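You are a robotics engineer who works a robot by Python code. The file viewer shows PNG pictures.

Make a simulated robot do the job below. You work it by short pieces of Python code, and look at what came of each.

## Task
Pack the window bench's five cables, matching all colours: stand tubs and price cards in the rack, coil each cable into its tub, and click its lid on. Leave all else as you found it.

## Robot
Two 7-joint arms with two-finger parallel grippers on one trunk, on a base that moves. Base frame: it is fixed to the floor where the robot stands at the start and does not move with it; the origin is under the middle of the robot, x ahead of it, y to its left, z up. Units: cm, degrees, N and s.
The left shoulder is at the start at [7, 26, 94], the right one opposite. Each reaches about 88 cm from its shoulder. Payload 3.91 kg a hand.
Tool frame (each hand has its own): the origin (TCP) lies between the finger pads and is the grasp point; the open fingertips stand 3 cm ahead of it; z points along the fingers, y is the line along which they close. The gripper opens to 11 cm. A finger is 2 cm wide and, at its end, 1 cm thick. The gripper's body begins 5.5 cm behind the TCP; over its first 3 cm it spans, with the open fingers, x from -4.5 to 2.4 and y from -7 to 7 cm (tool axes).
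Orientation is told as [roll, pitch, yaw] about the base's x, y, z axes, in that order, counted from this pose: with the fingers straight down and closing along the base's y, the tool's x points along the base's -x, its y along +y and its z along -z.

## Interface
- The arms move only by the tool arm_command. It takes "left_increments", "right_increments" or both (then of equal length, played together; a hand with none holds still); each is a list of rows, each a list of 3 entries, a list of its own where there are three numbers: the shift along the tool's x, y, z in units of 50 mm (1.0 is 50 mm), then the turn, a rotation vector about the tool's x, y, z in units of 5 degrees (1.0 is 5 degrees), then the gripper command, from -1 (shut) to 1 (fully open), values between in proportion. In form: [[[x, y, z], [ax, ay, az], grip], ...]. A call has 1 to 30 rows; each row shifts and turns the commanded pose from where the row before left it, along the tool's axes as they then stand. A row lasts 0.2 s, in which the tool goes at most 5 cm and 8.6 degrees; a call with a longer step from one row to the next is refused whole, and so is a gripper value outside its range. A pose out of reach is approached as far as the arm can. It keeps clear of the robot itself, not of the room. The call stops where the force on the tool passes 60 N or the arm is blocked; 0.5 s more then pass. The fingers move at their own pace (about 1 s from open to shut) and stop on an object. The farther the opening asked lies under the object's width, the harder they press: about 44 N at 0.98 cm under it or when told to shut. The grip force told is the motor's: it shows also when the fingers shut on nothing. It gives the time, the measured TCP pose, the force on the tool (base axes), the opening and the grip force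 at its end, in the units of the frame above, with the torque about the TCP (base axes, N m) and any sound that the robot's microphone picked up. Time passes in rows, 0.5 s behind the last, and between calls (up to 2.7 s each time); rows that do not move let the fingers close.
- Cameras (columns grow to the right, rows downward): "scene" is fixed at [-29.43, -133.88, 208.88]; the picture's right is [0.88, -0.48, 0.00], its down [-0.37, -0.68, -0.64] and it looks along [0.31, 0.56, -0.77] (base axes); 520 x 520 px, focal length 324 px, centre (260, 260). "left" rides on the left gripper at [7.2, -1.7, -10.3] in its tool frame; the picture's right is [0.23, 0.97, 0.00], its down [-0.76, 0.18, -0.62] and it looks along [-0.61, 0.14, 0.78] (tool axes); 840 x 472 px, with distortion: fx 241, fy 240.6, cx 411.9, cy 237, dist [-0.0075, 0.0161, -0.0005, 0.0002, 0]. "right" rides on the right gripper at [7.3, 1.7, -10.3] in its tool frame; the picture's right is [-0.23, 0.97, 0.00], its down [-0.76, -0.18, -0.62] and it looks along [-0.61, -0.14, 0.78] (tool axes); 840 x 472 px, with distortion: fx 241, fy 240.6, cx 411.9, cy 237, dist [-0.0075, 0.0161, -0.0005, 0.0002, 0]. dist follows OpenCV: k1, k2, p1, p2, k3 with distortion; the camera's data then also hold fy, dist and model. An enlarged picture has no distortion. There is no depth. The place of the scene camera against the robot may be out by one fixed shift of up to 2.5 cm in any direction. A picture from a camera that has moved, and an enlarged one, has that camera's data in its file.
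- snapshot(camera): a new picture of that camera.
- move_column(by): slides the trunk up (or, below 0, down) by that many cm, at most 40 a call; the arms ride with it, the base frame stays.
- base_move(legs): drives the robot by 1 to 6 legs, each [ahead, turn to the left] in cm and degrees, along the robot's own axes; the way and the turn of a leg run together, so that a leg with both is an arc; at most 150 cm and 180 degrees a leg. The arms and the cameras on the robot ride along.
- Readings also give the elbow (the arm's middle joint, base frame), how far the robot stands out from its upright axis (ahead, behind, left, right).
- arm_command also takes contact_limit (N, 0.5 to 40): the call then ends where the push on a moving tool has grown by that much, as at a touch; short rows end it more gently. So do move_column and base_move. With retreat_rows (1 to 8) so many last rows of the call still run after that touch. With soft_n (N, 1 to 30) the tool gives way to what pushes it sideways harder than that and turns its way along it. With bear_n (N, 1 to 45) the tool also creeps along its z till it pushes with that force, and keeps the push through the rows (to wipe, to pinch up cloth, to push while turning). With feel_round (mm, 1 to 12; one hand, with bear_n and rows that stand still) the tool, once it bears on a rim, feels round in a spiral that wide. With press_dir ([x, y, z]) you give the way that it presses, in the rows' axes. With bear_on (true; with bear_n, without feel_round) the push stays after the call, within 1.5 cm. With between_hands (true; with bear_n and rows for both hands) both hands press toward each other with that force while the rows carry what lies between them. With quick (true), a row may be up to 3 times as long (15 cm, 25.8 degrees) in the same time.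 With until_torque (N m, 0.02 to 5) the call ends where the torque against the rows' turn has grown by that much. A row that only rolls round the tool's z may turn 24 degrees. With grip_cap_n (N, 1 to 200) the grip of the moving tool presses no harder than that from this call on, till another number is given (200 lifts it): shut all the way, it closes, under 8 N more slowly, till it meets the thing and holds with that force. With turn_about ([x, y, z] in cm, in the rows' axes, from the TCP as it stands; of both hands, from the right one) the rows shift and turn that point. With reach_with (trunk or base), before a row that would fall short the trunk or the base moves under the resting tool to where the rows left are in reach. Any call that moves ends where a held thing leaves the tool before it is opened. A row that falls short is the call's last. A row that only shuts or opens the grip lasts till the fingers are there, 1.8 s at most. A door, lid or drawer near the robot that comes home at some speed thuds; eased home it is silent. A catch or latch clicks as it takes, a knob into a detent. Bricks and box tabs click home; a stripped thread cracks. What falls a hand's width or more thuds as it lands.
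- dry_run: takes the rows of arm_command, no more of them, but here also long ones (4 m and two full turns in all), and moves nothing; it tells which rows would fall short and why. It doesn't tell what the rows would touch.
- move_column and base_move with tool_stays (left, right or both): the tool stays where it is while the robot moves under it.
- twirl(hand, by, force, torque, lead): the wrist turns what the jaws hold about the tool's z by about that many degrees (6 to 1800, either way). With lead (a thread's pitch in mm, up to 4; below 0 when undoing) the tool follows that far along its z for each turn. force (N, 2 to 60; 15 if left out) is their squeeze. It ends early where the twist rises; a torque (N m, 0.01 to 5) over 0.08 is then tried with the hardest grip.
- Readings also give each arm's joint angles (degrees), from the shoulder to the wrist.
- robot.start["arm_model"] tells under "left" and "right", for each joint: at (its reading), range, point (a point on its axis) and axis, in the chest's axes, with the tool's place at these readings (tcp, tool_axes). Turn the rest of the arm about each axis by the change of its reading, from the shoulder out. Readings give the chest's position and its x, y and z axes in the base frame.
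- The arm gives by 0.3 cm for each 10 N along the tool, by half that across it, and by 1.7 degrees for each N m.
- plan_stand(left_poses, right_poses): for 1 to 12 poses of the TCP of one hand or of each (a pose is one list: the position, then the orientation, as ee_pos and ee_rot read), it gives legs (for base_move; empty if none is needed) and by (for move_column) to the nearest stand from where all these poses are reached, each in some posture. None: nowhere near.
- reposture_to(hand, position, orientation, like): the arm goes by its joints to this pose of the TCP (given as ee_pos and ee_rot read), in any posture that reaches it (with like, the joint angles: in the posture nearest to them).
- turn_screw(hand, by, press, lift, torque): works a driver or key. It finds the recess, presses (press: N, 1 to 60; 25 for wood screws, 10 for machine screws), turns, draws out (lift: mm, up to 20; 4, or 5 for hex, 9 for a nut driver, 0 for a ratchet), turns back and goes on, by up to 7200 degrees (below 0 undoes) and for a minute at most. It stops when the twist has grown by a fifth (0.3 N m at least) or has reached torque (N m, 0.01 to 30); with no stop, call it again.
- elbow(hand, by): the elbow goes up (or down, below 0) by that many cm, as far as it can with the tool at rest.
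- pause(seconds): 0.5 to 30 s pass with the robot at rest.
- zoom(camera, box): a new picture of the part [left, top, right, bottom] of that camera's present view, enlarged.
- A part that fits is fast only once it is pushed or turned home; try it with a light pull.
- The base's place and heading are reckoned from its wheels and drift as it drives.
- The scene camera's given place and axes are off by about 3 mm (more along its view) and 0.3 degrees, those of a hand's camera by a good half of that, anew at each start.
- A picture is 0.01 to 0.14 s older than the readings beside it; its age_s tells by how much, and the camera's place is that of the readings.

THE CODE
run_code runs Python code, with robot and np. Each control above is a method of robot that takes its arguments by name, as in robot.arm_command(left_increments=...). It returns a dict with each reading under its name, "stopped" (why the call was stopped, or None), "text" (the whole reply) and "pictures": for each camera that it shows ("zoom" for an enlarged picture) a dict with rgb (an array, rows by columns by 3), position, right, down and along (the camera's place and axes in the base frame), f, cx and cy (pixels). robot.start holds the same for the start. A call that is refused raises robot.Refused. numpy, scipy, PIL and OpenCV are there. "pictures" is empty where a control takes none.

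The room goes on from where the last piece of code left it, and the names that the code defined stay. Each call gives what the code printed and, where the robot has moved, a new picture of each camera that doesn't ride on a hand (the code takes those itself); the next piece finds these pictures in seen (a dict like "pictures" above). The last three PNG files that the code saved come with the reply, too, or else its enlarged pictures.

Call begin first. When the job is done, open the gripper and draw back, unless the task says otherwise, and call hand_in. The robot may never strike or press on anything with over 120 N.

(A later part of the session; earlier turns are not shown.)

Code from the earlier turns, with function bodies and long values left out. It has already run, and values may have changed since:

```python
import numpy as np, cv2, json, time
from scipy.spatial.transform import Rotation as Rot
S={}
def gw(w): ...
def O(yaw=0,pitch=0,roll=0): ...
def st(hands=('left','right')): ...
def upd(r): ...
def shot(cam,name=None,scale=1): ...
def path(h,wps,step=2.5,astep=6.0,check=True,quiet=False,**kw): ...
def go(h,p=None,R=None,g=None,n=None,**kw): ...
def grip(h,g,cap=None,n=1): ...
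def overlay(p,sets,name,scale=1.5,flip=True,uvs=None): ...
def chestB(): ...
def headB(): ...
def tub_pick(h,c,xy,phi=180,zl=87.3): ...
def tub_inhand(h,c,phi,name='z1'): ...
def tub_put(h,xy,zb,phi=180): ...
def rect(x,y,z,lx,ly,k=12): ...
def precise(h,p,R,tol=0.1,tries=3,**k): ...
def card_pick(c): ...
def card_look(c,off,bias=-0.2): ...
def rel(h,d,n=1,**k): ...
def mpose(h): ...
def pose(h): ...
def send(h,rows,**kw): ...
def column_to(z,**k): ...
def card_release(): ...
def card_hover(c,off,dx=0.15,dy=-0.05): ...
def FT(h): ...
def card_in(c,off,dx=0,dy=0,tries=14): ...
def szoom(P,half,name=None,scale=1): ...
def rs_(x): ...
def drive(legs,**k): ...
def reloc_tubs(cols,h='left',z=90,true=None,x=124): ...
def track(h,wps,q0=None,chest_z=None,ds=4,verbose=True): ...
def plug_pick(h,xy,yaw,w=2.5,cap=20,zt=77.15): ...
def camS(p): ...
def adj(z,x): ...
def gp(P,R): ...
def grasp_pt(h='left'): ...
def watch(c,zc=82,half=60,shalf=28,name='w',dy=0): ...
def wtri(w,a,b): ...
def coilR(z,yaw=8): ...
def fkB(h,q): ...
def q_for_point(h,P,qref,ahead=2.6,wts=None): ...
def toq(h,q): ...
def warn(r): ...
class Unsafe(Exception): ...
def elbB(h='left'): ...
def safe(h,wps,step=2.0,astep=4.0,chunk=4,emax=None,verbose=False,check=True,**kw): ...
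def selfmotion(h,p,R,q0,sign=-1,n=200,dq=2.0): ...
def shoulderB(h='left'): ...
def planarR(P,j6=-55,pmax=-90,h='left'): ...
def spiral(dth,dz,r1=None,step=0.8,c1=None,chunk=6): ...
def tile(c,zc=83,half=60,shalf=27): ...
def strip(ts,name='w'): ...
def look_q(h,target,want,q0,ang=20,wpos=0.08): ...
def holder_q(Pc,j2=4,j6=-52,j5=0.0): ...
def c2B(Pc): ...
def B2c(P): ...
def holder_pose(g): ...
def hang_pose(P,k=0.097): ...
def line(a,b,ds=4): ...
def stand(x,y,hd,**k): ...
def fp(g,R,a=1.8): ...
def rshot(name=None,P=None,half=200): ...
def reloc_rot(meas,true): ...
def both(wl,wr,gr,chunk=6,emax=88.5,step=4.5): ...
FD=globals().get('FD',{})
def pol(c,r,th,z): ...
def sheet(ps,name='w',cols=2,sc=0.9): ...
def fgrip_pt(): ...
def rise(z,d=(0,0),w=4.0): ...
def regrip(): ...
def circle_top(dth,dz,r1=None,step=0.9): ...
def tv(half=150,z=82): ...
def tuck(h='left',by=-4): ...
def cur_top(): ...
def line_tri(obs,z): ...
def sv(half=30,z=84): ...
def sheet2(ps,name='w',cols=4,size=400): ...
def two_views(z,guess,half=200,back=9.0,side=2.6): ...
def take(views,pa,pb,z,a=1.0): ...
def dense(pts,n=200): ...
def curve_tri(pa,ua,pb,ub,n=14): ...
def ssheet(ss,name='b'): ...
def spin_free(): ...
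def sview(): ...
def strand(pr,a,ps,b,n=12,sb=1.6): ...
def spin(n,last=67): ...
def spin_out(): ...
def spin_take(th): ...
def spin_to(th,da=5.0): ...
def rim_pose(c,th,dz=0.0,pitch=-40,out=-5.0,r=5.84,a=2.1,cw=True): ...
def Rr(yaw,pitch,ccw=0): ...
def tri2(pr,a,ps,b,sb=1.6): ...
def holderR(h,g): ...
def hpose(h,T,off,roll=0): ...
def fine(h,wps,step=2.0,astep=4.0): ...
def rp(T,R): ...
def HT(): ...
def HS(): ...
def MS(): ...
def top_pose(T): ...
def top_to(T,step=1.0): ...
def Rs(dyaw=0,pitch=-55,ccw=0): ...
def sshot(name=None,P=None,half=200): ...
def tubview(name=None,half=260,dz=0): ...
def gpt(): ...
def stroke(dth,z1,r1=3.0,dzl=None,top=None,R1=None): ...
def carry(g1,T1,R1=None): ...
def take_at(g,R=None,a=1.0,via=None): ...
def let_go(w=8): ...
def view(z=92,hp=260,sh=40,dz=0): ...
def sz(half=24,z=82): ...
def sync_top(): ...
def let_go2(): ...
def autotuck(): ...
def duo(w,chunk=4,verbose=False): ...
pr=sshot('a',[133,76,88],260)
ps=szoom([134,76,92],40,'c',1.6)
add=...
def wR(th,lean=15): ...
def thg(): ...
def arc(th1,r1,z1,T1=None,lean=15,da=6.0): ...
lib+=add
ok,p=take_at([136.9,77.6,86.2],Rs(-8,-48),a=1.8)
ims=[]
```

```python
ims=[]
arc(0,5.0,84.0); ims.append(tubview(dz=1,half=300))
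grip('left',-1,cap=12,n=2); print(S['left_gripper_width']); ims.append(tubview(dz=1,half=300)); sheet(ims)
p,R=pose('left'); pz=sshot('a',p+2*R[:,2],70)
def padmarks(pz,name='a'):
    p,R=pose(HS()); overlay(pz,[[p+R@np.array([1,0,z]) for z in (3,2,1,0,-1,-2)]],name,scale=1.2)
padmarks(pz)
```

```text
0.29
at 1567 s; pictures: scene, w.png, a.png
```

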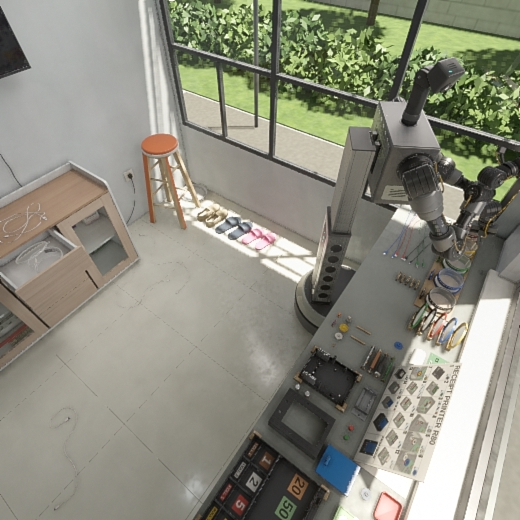

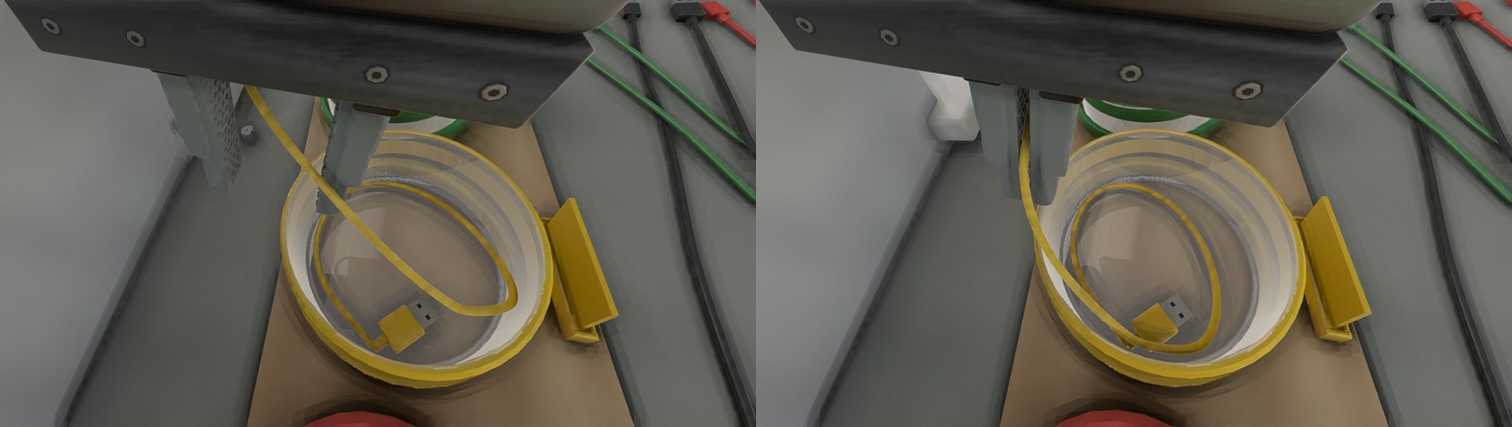

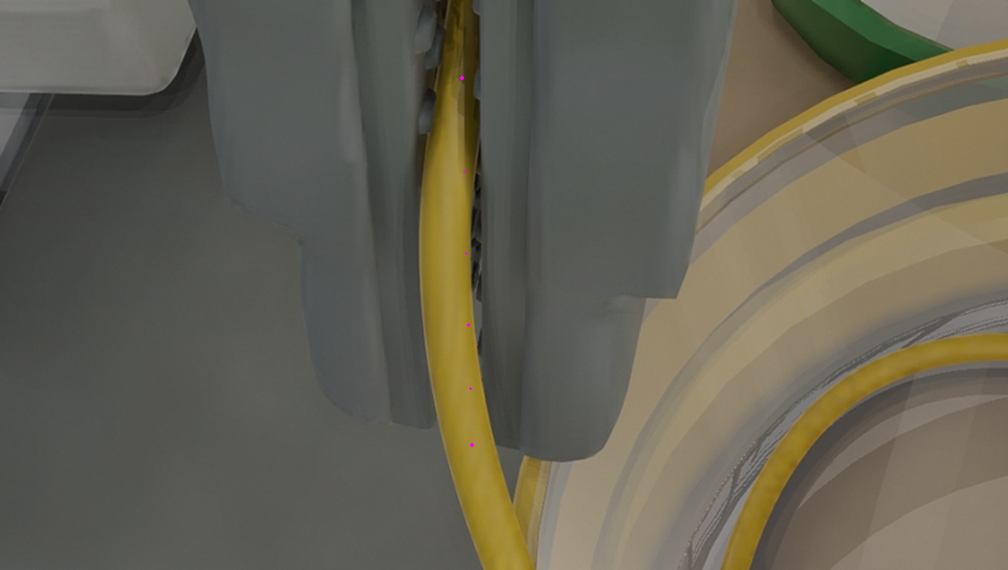

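```python
ims=[]
grip('left',gw(1.5),n=1); top_to([136,70,130.5])
arc(0,5.0,86.0); grip('left',-1,cap=12,n=2); print(S['left_gripper_width']); ims.append(tubview(dz=1,half=300))
p,R=pose('left'); padmarks(sshot(None,p+2*R[:,2],70))
sheet(ims,cols=1)
```

```text
0.3
at 1572 s; pictures: scene, a.png, w.png
```

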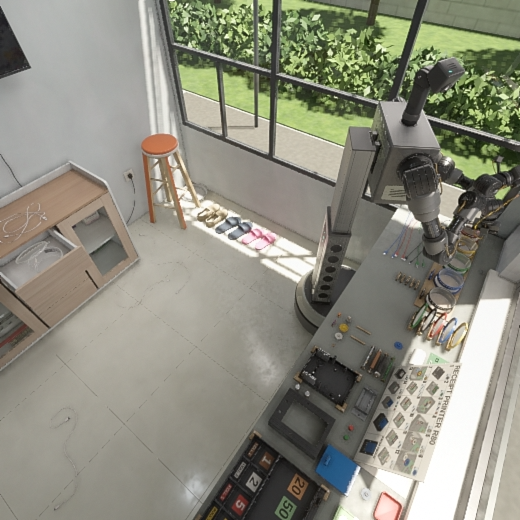

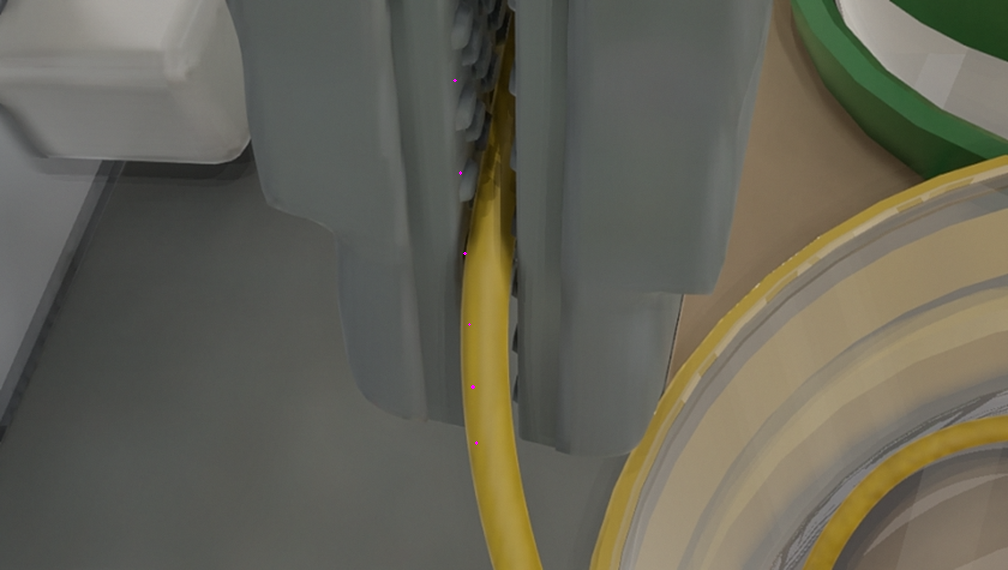

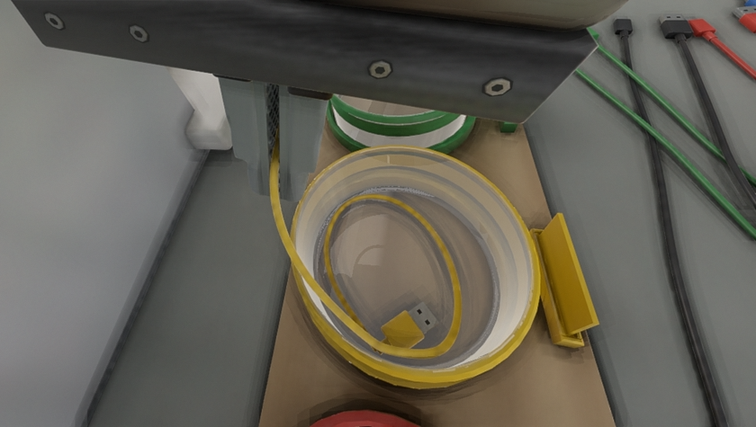

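```python
ims=[]
arc(-5,3.7,81.5,[136,70,126]); ims.append(tubview(dz=-1,half=300))
arc(0,3.6,77.3,[136,70,121.5]); ims.append(tubview(dz=-1,half=300)); print(FT('left'))
arc(55,3.6,77.3,[137,73,121]); ims.append(tubview(dz=-1,half=300)); print(FT('left'))
arc(110,3.5,77.3,[138,76,121]); ims.append(tubview(dz=-1,half=300)); print(FT('left'))
sheet(ims); sz(30,88); ps=szoom([134,76,92],36,'c',1.2)
```

```text
(array([-0.22, -0.22,  0.  ]), array([-0.04, -0.  , -0.01]))
(array([0.31, 0.4 , 0.4 ]), array([-0.  ,  0.04, -0.02]))
(array([ 1.03, -0.18,  0.3 ]), array([-0.01, -0.03,  0.01]))
at 1586 s; pictures: scene, w.png, c.png
```

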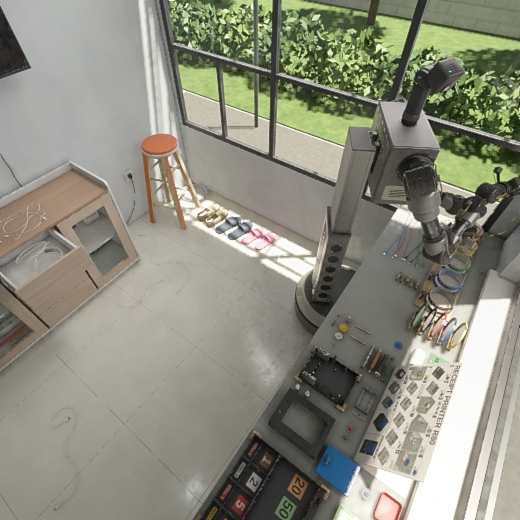

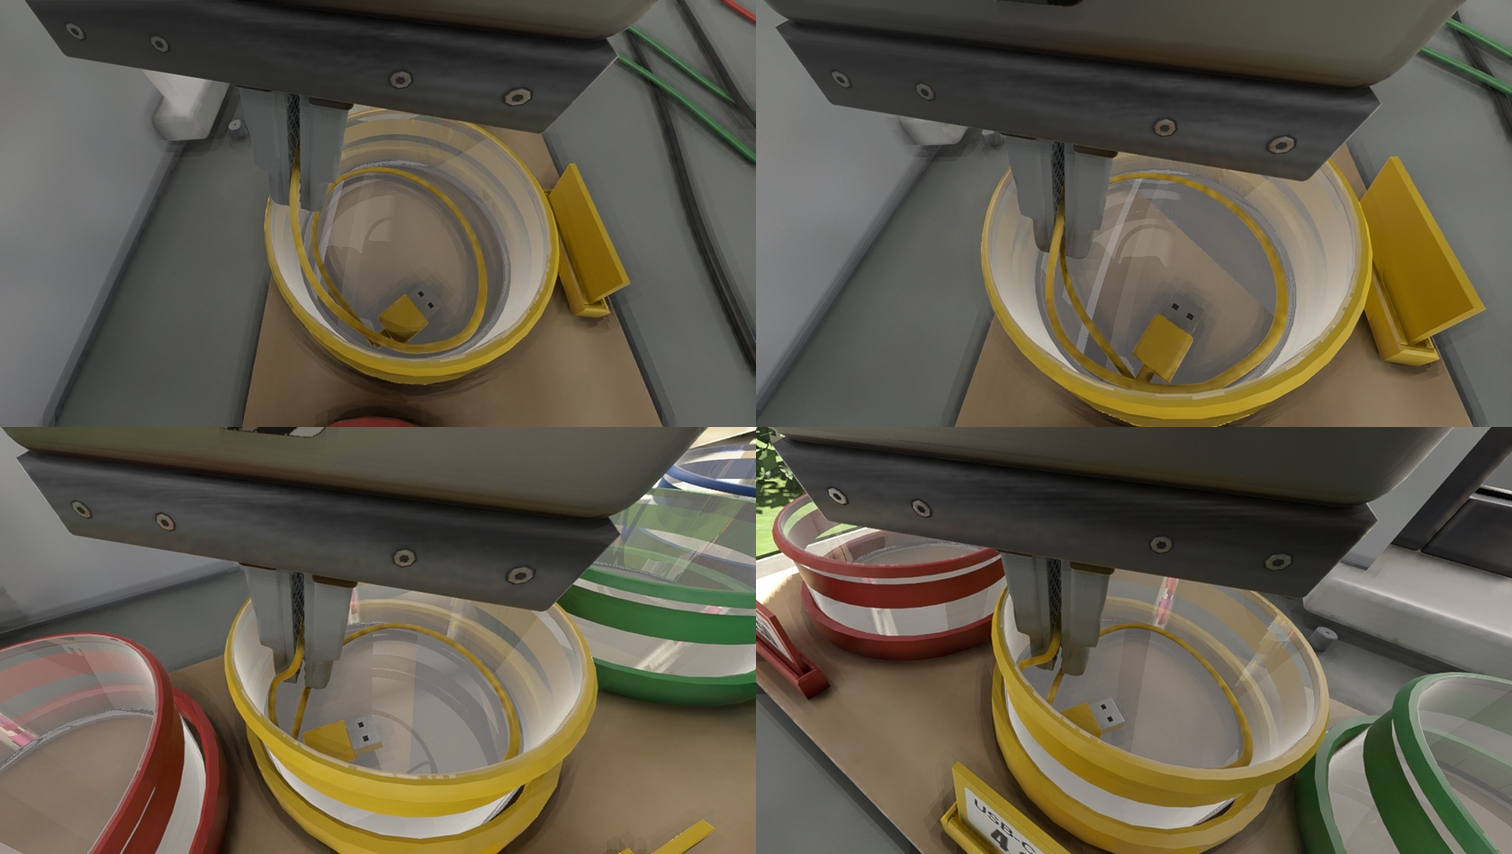

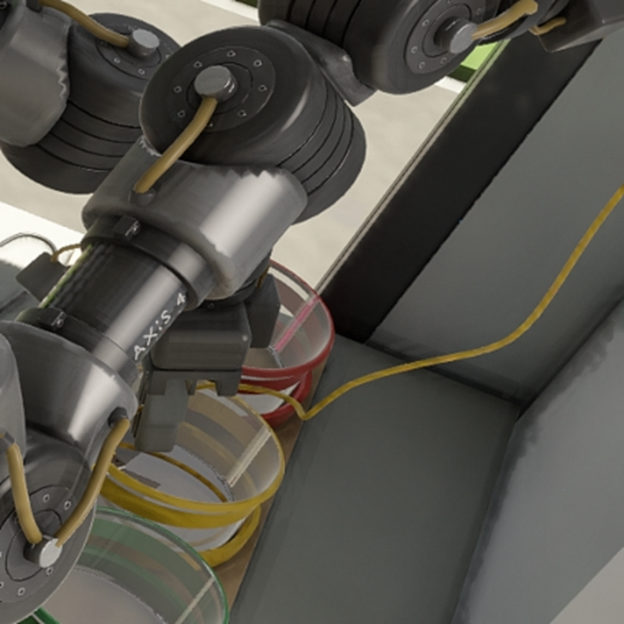

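```python
ims=[]
arc(105,3.1,77.5); grip('left',gw(1.3),n=1); ims.append(tubview(dz=-1,half=300))
arc(95,3.3,81.5); grip('left',gw(6),n=1); ims.append(tubview(dz=0,half=300))
arc(50,4.8,81.8,[137,73,121]); ims.append(tubview(dz=0,half=300))
arc(10,5.0,82.0,[136,70,121]); ims.append(tubview(dz=0,half=300))
sheet(ims); ps=szoom([134,76,88],30,'c',1.6)
```

```text
at 1598 s; pictures: scene, w.png, c.png
```

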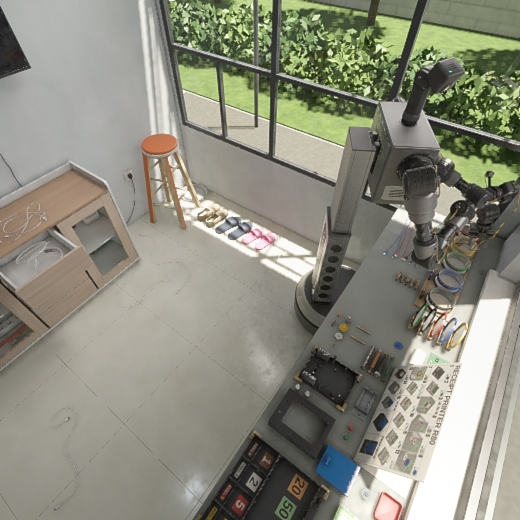

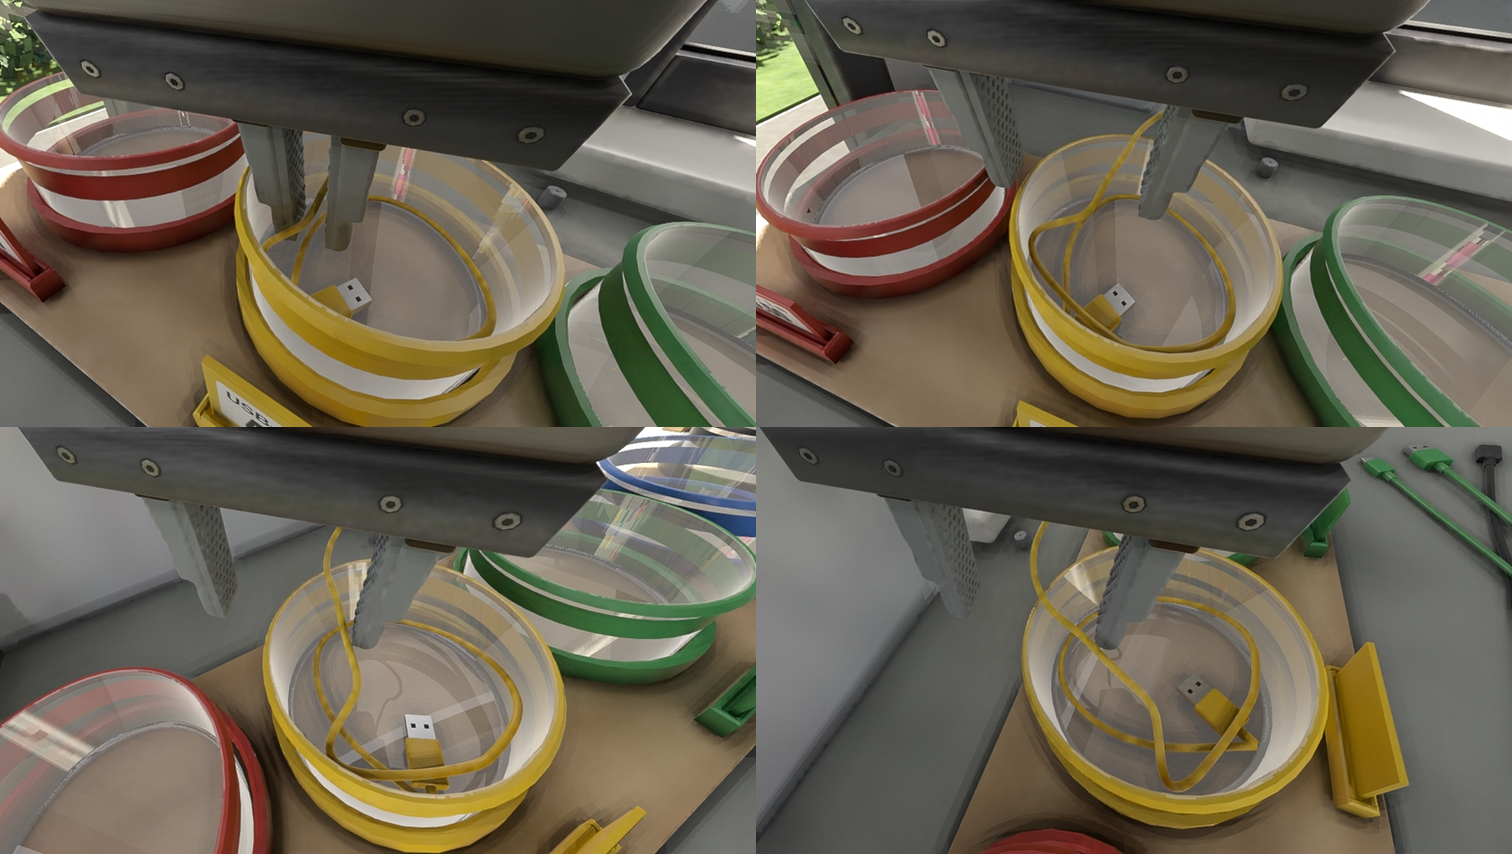

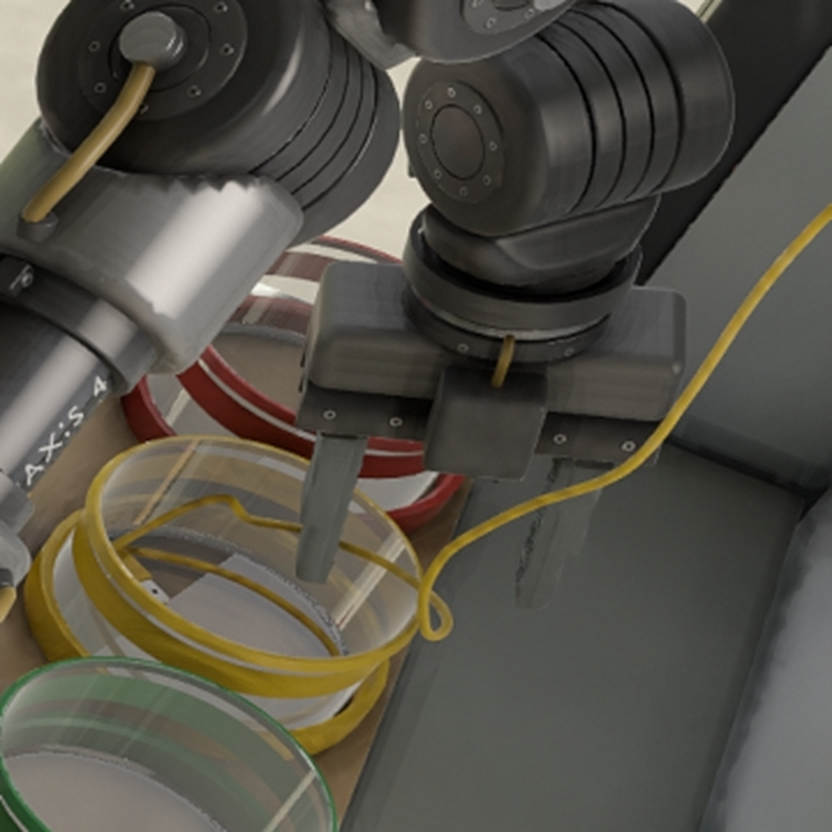

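```python
ims=[]
arc(-5,5.3,81.8); ims.append(tubview(dz=1,half=300))
grip('left',-1,cap=12,n=2); print(S['left_gripper_width']); ims.append(tubview(dz=1,half=300))
p,R=pose('left'); padmarks(sshot(None,p+2*R[:,2],70))
sheet(ims)
```

```text
0.26
at 1604 s; pictures: scene, a.png, w.png
```

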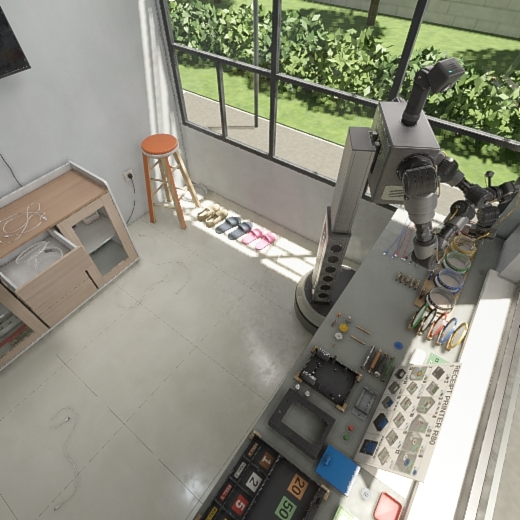

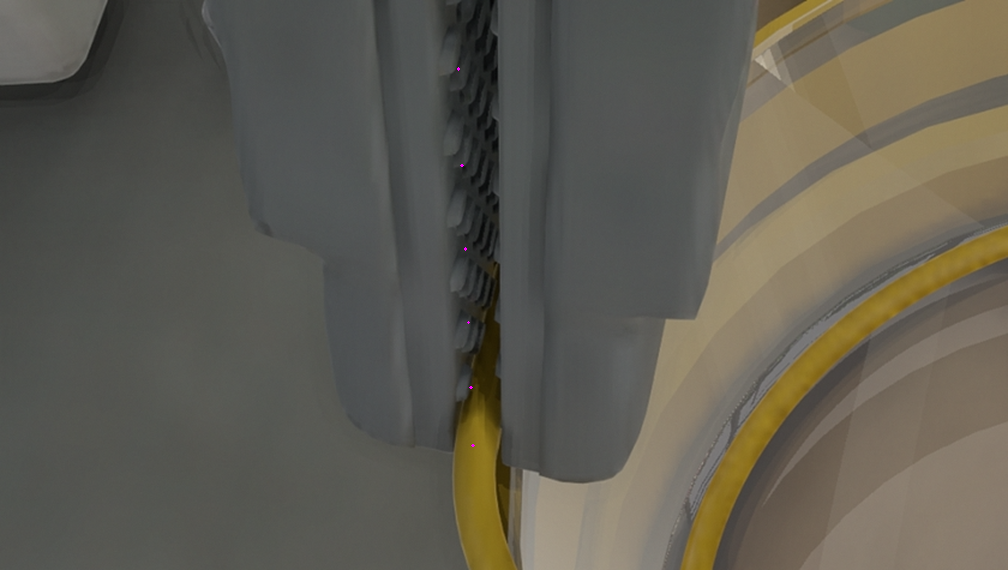

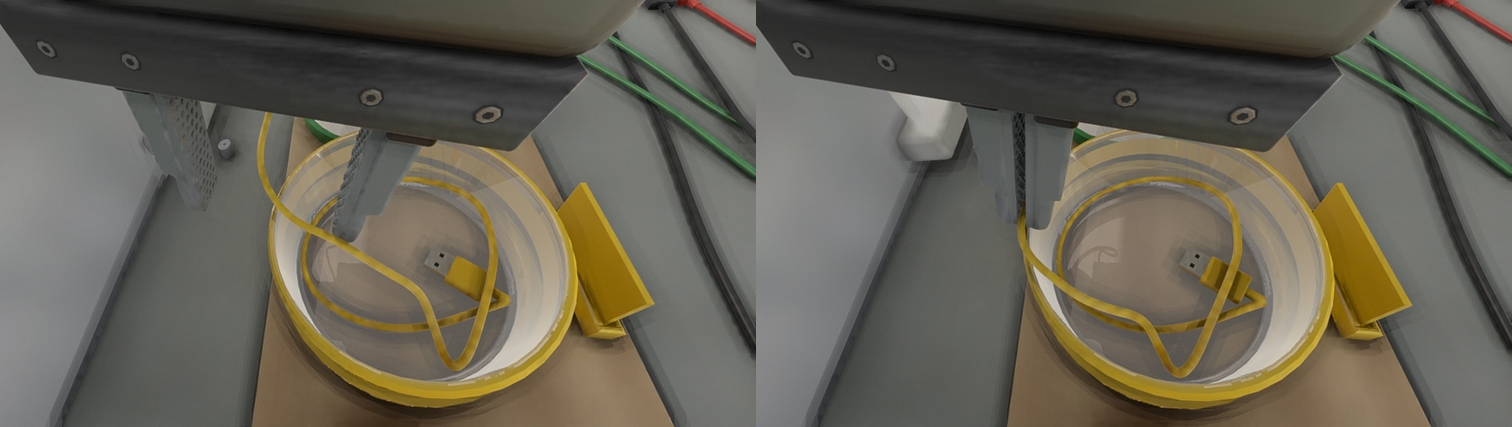

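```python
add='''
def rimP(th,dz=0.0,r=5.84,out=-5.0,a=2.0):
    m=MS(); c=FD['c']; rel=(th+90*m-headB()+180)%360-180
    pitch=-float(np.interp(rel*m,[-60,-20,40,80],[3,10,22,25]))
    R=O(th+90*m,pitch); t=np.array([-np.sin(np.radians(th)),np.cos(np.radians(th)),0])
    R=Rot.from_rotvec(t*np.radians(out)).as_matrix()@R
    return pol(c,r,th,79.9+dz)-a*R[:,2],R
'''
lib+=add; exec(add)
ims=[]
arc(0,3.6,80.0,[136,69,118]); arc(12,3.6,77.0,[136,69,114]); ims.append(tubview(dz=-1,half=300)); print(FT('left'))
sheet(ims,cols=1,sc=1.1)
track('left',[pose('left')]+[rimP(t) for t in (30,45,60,90,120,150,165)])
```

```text
(array([ 0.54, -0.27, -0.7 ]), array([-0.  , -0.01, -0.01]))
[135.1   77.21  78.73] [ 15.  -2. -78.] [ 46.  -7. -57.  34. -38. -44. -21.] m 0.0 e 0.8 2.1 elb [103.  82. 111.]
[136.58  80.17  81.71] [  6. -25. -62.] [ 50.  -7. -27.  19. -46. -37. -27.] m 0.0 e 1.0 2.6 elb [104.  84. 114.]
[135.51  81.21  81.71] [  5. -25. -47.] [ 44.  -6. -24.  31. -42. -45. -15.] m 1.0 e 0.0 0.0 elb [102.  84. 111.]
[134.23  81.92  81.73] [  5. -23. -32.] [ 35.  -5. -21.  48. -35. -55.  -6.] m 2.0 e 0.0 0.0 elb [ 98.  83. 107.]
[131.39  82.28  81.77] [  5. -20.  -2.] [ 26.  -6. -26.  63.  -8. -68.   4.] m 1.0 e 0.0 0.0 elb [ 94.  79. 103.]
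[128.82  81.27  81.83] [  5. -14.  29.] [ 27.  -7. -36.  63.  11. -80.  24.] m 0.0 e 0.0 0.0 elb [ 95.  78. 104.]
[127.03  79.18  81.87] [ 5. -8. 59.] [ 35.  -7. -33.  53. -43. -85. 103.] m 0.0 e 0.0 0.1 elb [ 99.  80. 107.]
[126.56  77.88  81.88] [ 5. -6. 75.] [ 49.  -7. -53.  37. -71. -60. 155.] m 0.0 e 0.3 1.2 elb [104.  83. 113.]
at 1609 s; pictures: scene, w.png
```

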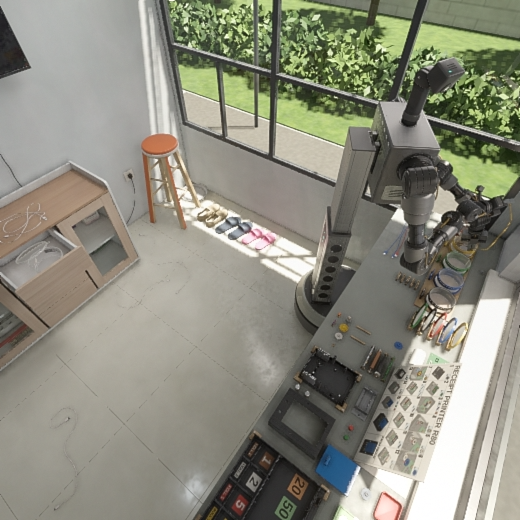

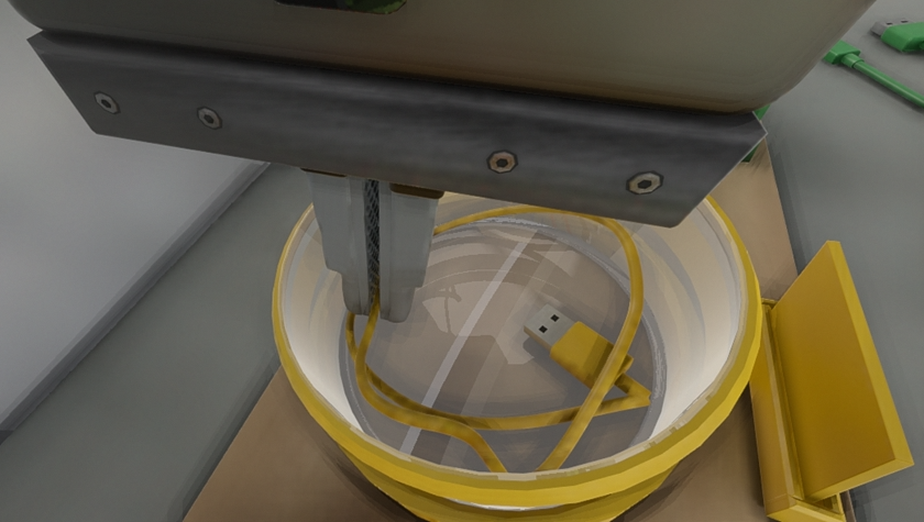

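```python
add='''
def lpath(wps,step=3.0,astep=7.0,chunk=6):
    h=HS(); f=fine(h,[w[:2] for w in wps],step,astep)
    for i in range(0,len(f),chunk):
        r=path(h,f[i:i+chunk],step=4.5,astep=8.4,quiet=True)
        if warn(r) or r['stopped']: raise Unsafe(str(r['stopped']))
        autotuck()
def release_in():
    g=gpt(); th=FD['th']; h=HS(); arc(th,3.1,g[2]+0.2); grip(h,gw(1.3),n=1); arc(th-10*MS(),3.1,81.8)
def rimspin(t0,t1):
    h=HS(); c=FD['c']; grip(h,gw(1.8),n=1)
    lpath([rimP(t0,dz=2.4)]); go(h,*rimP(t0),step=0.6); F=FT(h)[0]
    if np.linalg.norm(F)>4: go(h,*rimP(t0,dz=2.4)); raise Unsafe('landed %s'%F)
    grip(h,gw(0.15),cap=10,n=2); w=S[h+'_gripper_width']; ims=[tubview(dz=-1,half=300)]
    lpath([rimP(t) for t in np.linspace(t0,t1,int(abs(t1-t0)/5)+2)[1:]],chunk=8); print('spin',t0,t1,'w',w,S[h+'_gripper_width'],'F',FT(h)[0].round(1)); ims.append(tubview(dz=-1,half=300))
    grip(h,gw(1.8),n=1); go(h,*rimP(t1,dz=2.4),step=1.0); FD['th']=t1; return ims
'''
lib+=add; exec(add)
release_in(); ims=[tubview(dz=-1,half=300)]
ims+=rimspin(50,140)
grip('left',gw(6),n=1); arc(95,5.0,82.3); arc(40,5.0,82.3); ims.append(tubview(dz=0,half=320))
sheet(ims); ps=szoom([134,76,88],30,'c',1.6)
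```

```text
spin 50 140 w 0.7 0.67 F [1.3 2.1 7.4]
at 1631 s; pictures: scene, w.png, c.png
```

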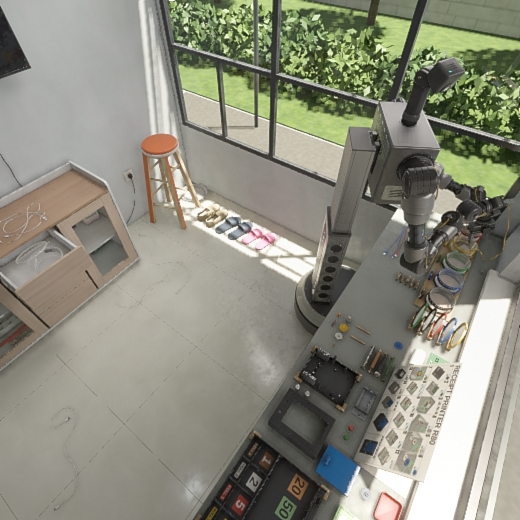

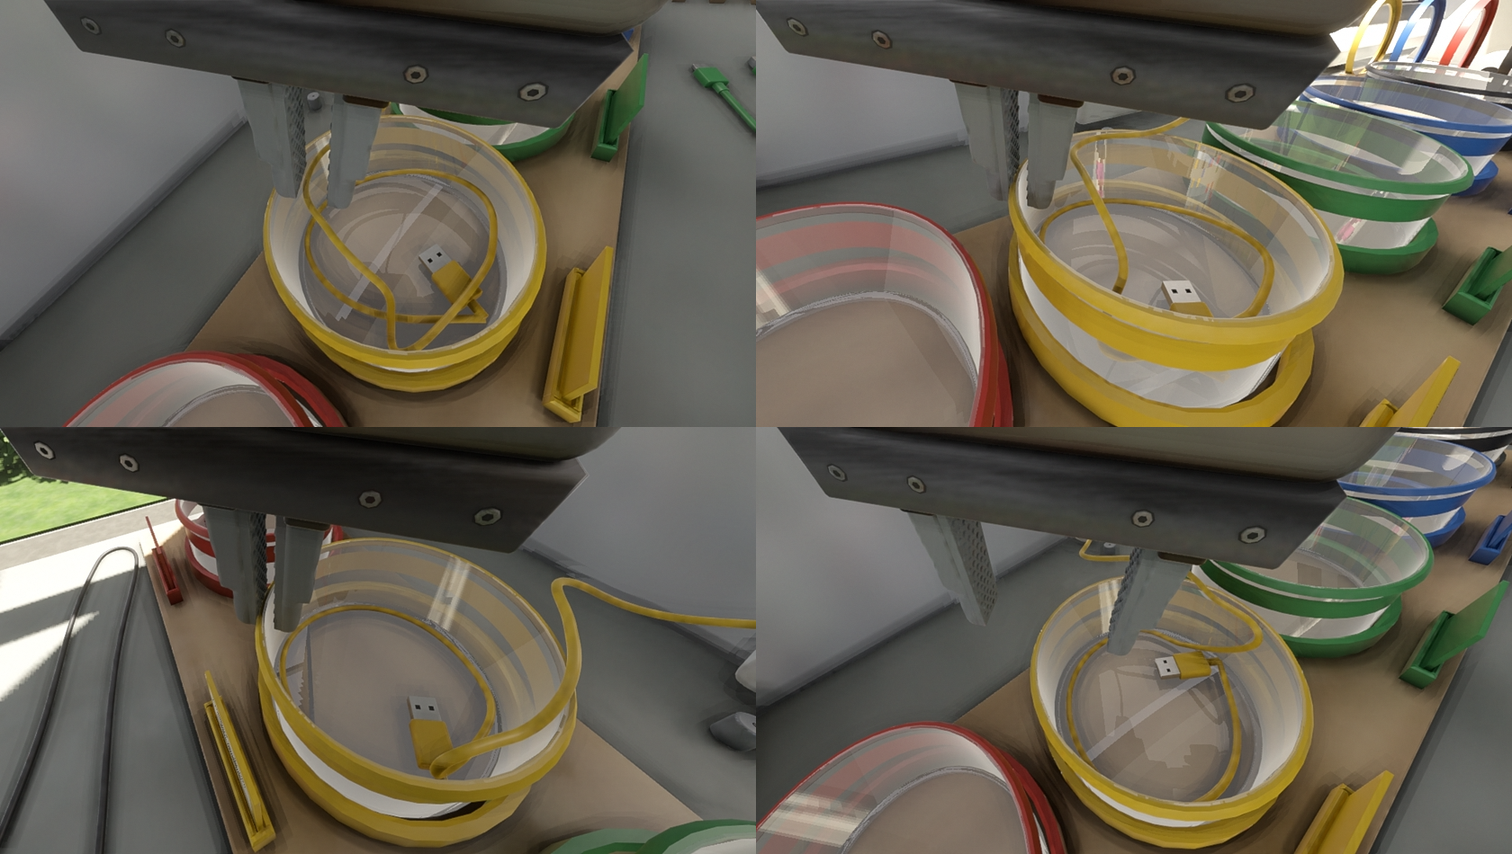

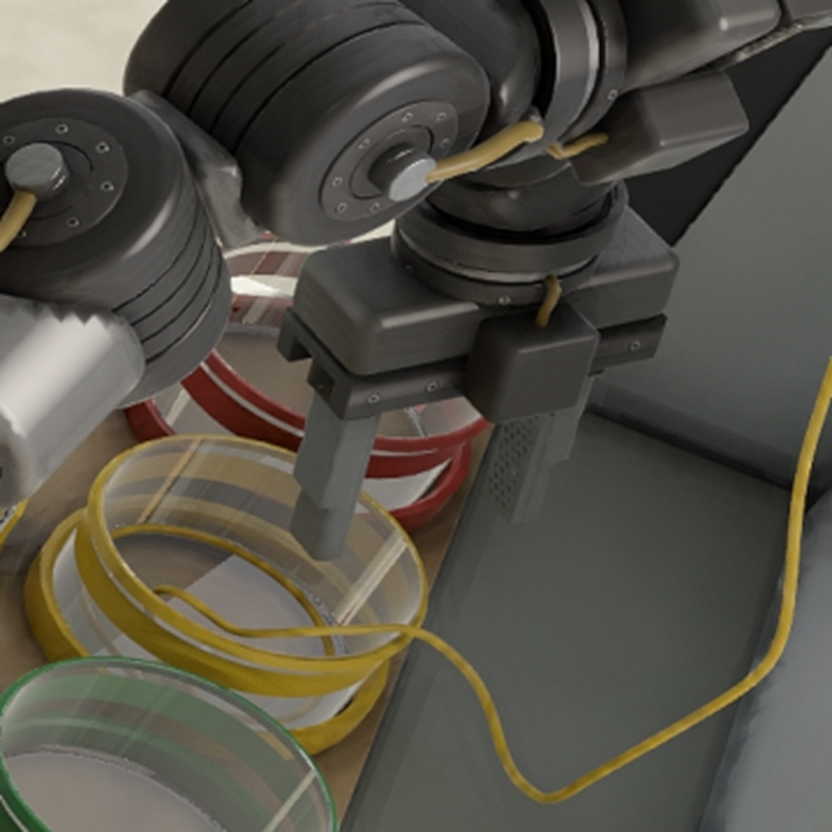

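```python
grip('left',gw(3),n=1)
lpath([([131,84,90],Rr(0,-30,-40))]); r=column_to(142.5,tool_stays='both'); warn(r); sync_top(); autotuck()
lpath([([122,82,93],Rr(0,-40,-15)),([116,78,96],O(5,-42))],step=2,astep=5,chunk=3); grip('left',gw(8),n=1)
ss=[]
for T in ([133,74,130],[132,76,148],[132,76.6,164],[132,76.6,176]):
    top_to(T,step=1.3); ss.append(sz(30,86))
ssheet(ss[1:]); upd(robot.pause(seconds=4))
pr=sshot('a',[132,76.6,92],260); ps=szoom([132,76.6,100],50,'c',1.6); st()
```

```text
left B [115.96  78.    95.98] rpy [ -0.  -42.    5.1] F [-0.4 -0.7 -1.4] T [ 0.04 -0.06 -0.02] w 8.0 gf 0.0 q [ -9  -2 -19 114  -2 -64  -6] elb [ 73.  72. 105.]
right B [130.03  76.02 175.89] rpy [129.   19.9 -11.7] F [-0.2 -0.4 -0.2] T [ 0.02 -0.03 -0.02] w 1.09 gf 14.6 q [ 77  -4 -27 108  -2 -53 149] elb [131.  52. 137.]
t 1666.3 chest [ 81.93  48.06 142.59] stopped None {}
at 1666 s; pictures: scene, b.png, a.png, c.png
```

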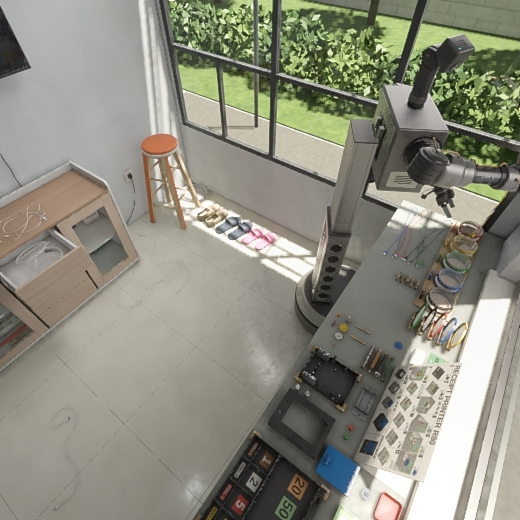

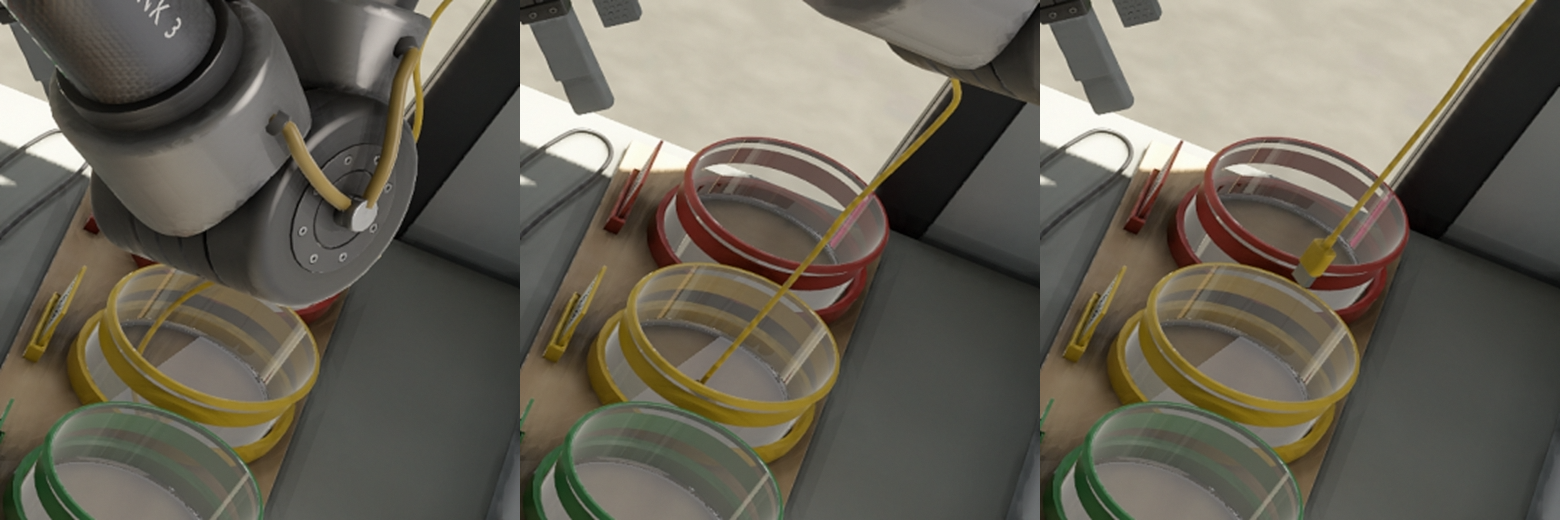

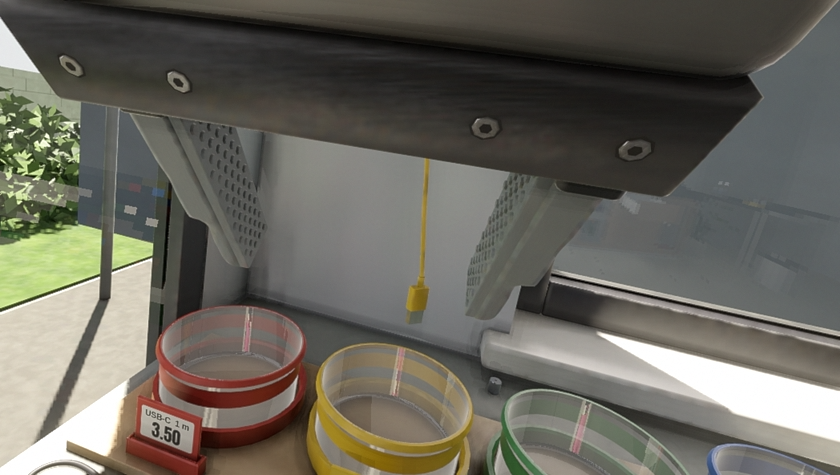

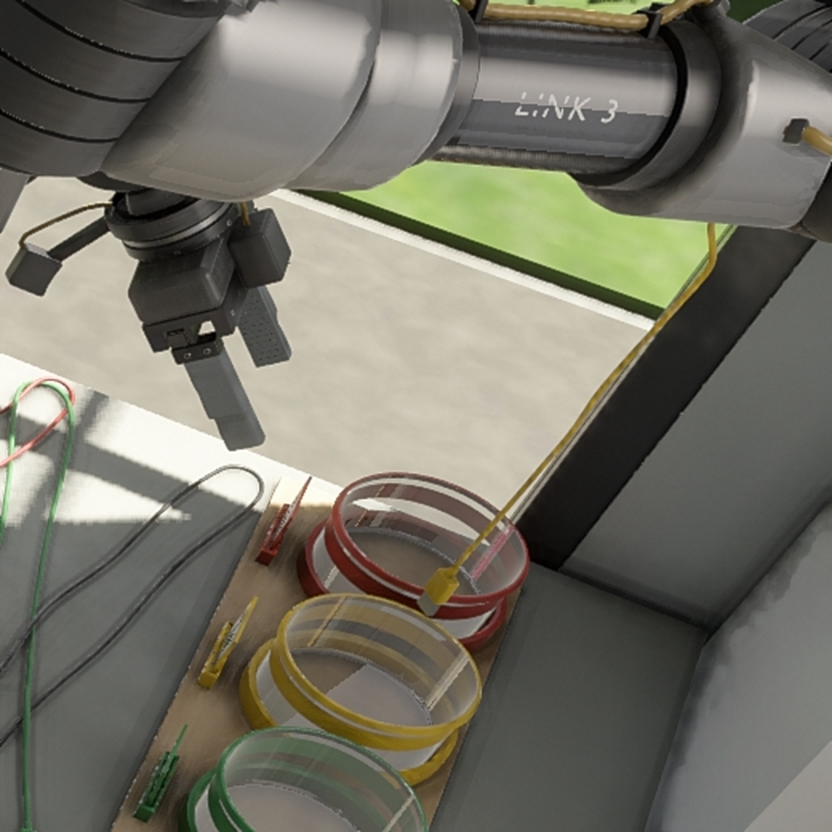

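```python
import inspect
names='O Rr Rs safe path go rel precise grip gw column_to stand drive c2B B2c elbB tuck FT track shot sshot szoom sz sheet ssheet strand tri2 tri ortho overlay padmarks unshow rimfit fit3 relocate reloc_rot plug_pick gp fp pol line holder_pose hang_pose hpose holderR spin spin_out spin_take warn send mkrows fine'.split()
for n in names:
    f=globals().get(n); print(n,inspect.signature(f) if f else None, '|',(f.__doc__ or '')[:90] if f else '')
import re
def src(n):
    i=[m.start() for m in re.finditer(r'^def '+n+r'\(',lib,re.M)]
    if not i: return 'none'
    j=re.search(r'^\S',lib[i[-1]+4:].split('\n',1)[1],re.M); t=lib[i[-1]:]; first,rest=t.split('\n',1)
    return first+'\n'+(rest[:j.start()] if j else rest)
for n in 'Rr safe plug_pick hpose holderR holder_pose strand'.split(): print(src(n))
st(); pr,ps=view(z=95)
```

```text
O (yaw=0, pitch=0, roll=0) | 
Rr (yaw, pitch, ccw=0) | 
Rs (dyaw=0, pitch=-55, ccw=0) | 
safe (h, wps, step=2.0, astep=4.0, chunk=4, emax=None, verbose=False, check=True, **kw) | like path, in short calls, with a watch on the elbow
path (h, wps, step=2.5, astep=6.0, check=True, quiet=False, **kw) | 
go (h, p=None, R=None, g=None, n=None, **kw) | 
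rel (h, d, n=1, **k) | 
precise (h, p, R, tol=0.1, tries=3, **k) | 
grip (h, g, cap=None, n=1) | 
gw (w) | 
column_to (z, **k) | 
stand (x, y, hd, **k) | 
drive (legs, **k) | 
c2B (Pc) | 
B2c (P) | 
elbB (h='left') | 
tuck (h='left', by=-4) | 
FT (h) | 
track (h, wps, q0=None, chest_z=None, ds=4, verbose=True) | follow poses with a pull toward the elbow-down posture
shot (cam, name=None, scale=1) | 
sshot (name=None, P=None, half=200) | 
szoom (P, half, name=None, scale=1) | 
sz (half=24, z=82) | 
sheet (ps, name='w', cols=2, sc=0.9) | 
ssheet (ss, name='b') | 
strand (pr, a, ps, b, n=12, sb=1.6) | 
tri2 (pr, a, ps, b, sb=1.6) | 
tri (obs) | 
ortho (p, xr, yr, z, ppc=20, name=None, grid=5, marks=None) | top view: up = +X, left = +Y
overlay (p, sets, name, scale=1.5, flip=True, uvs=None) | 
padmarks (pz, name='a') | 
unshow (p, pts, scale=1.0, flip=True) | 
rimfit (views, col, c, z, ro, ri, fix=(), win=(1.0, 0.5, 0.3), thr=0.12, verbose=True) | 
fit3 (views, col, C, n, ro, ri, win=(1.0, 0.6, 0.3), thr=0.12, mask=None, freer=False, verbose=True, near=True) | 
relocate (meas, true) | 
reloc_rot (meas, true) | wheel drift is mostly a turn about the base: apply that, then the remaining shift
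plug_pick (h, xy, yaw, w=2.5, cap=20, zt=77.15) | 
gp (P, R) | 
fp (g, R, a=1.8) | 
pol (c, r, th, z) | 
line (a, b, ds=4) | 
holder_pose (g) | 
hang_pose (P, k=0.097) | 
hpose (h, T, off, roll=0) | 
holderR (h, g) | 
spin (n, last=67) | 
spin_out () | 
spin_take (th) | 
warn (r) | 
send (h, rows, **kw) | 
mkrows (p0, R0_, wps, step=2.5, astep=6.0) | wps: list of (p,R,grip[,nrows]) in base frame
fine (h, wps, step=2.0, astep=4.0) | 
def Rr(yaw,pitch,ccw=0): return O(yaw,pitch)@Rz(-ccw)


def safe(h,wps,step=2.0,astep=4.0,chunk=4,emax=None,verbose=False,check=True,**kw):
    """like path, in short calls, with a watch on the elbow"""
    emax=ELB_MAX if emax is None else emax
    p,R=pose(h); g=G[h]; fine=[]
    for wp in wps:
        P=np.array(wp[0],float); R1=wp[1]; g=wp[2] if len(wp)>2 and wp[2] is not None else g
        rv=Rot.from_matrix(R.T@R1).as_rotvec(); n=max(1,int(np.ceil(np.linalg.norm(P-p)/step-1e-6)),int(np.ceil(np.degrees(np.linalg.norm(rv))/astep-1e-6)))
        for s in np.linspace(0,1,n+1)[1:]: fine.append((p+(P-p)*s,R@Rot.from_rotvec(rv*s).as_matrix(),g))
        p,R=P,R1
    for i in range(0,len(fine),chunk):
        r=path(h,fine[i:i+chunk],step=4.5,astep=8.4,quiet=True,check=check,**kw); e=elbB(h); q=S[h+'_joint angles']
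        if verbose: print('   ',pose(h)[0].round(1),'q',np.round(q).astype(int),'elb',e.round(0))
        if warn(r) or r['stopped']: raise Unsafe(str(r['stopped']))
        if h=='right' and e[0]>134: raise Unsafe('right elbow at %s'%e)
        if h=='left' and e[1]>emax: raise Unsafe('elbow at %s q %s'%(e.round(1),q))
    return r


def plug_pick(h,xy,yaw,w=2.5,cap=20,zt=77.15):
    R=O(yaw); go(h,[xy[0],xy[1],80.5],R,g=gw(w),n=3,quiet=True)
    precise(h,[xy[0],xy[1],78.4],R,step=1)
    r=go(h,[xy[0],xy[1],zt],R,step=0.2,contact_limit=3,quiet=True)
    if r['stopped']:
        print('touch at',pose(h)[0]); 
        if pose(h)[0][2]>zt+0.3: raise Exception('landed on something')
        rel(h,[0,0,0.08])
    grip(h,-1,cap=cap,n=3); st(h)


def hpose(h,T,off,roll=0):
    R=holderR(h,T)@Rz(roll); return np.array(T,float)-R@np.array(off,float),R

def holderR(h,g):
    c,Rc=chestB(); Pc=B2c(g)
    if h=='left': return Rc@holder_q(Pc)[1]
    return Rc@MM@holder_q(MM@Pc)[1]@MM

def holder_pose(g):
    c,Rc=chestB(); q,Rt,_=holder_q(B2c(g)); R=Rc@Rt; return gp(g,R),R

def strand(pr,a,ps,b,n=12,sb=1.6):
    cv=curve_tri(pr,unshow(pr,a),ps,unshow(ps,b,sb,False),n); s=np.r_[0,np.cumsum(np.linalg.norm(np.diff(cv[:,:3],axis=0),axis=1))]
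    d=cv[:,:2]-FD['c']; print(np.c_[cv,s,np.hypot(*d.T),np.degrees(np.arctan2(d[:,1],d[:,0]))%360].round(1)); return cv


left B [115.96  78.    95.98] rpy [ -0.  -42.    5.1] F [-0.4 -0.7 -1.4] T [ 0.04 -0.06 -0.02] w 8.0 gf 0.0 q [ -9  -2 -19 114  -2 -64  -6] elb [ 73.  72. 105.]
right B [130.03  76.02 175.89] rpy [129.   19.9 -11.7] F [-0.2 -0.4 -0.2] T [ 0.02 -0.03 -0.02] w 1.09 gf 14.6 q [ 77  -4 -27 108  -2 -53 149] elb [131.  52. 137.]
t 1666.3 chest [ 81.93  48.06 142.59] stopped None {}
at 1668 s; pictures: scene, a.png, c.png
```

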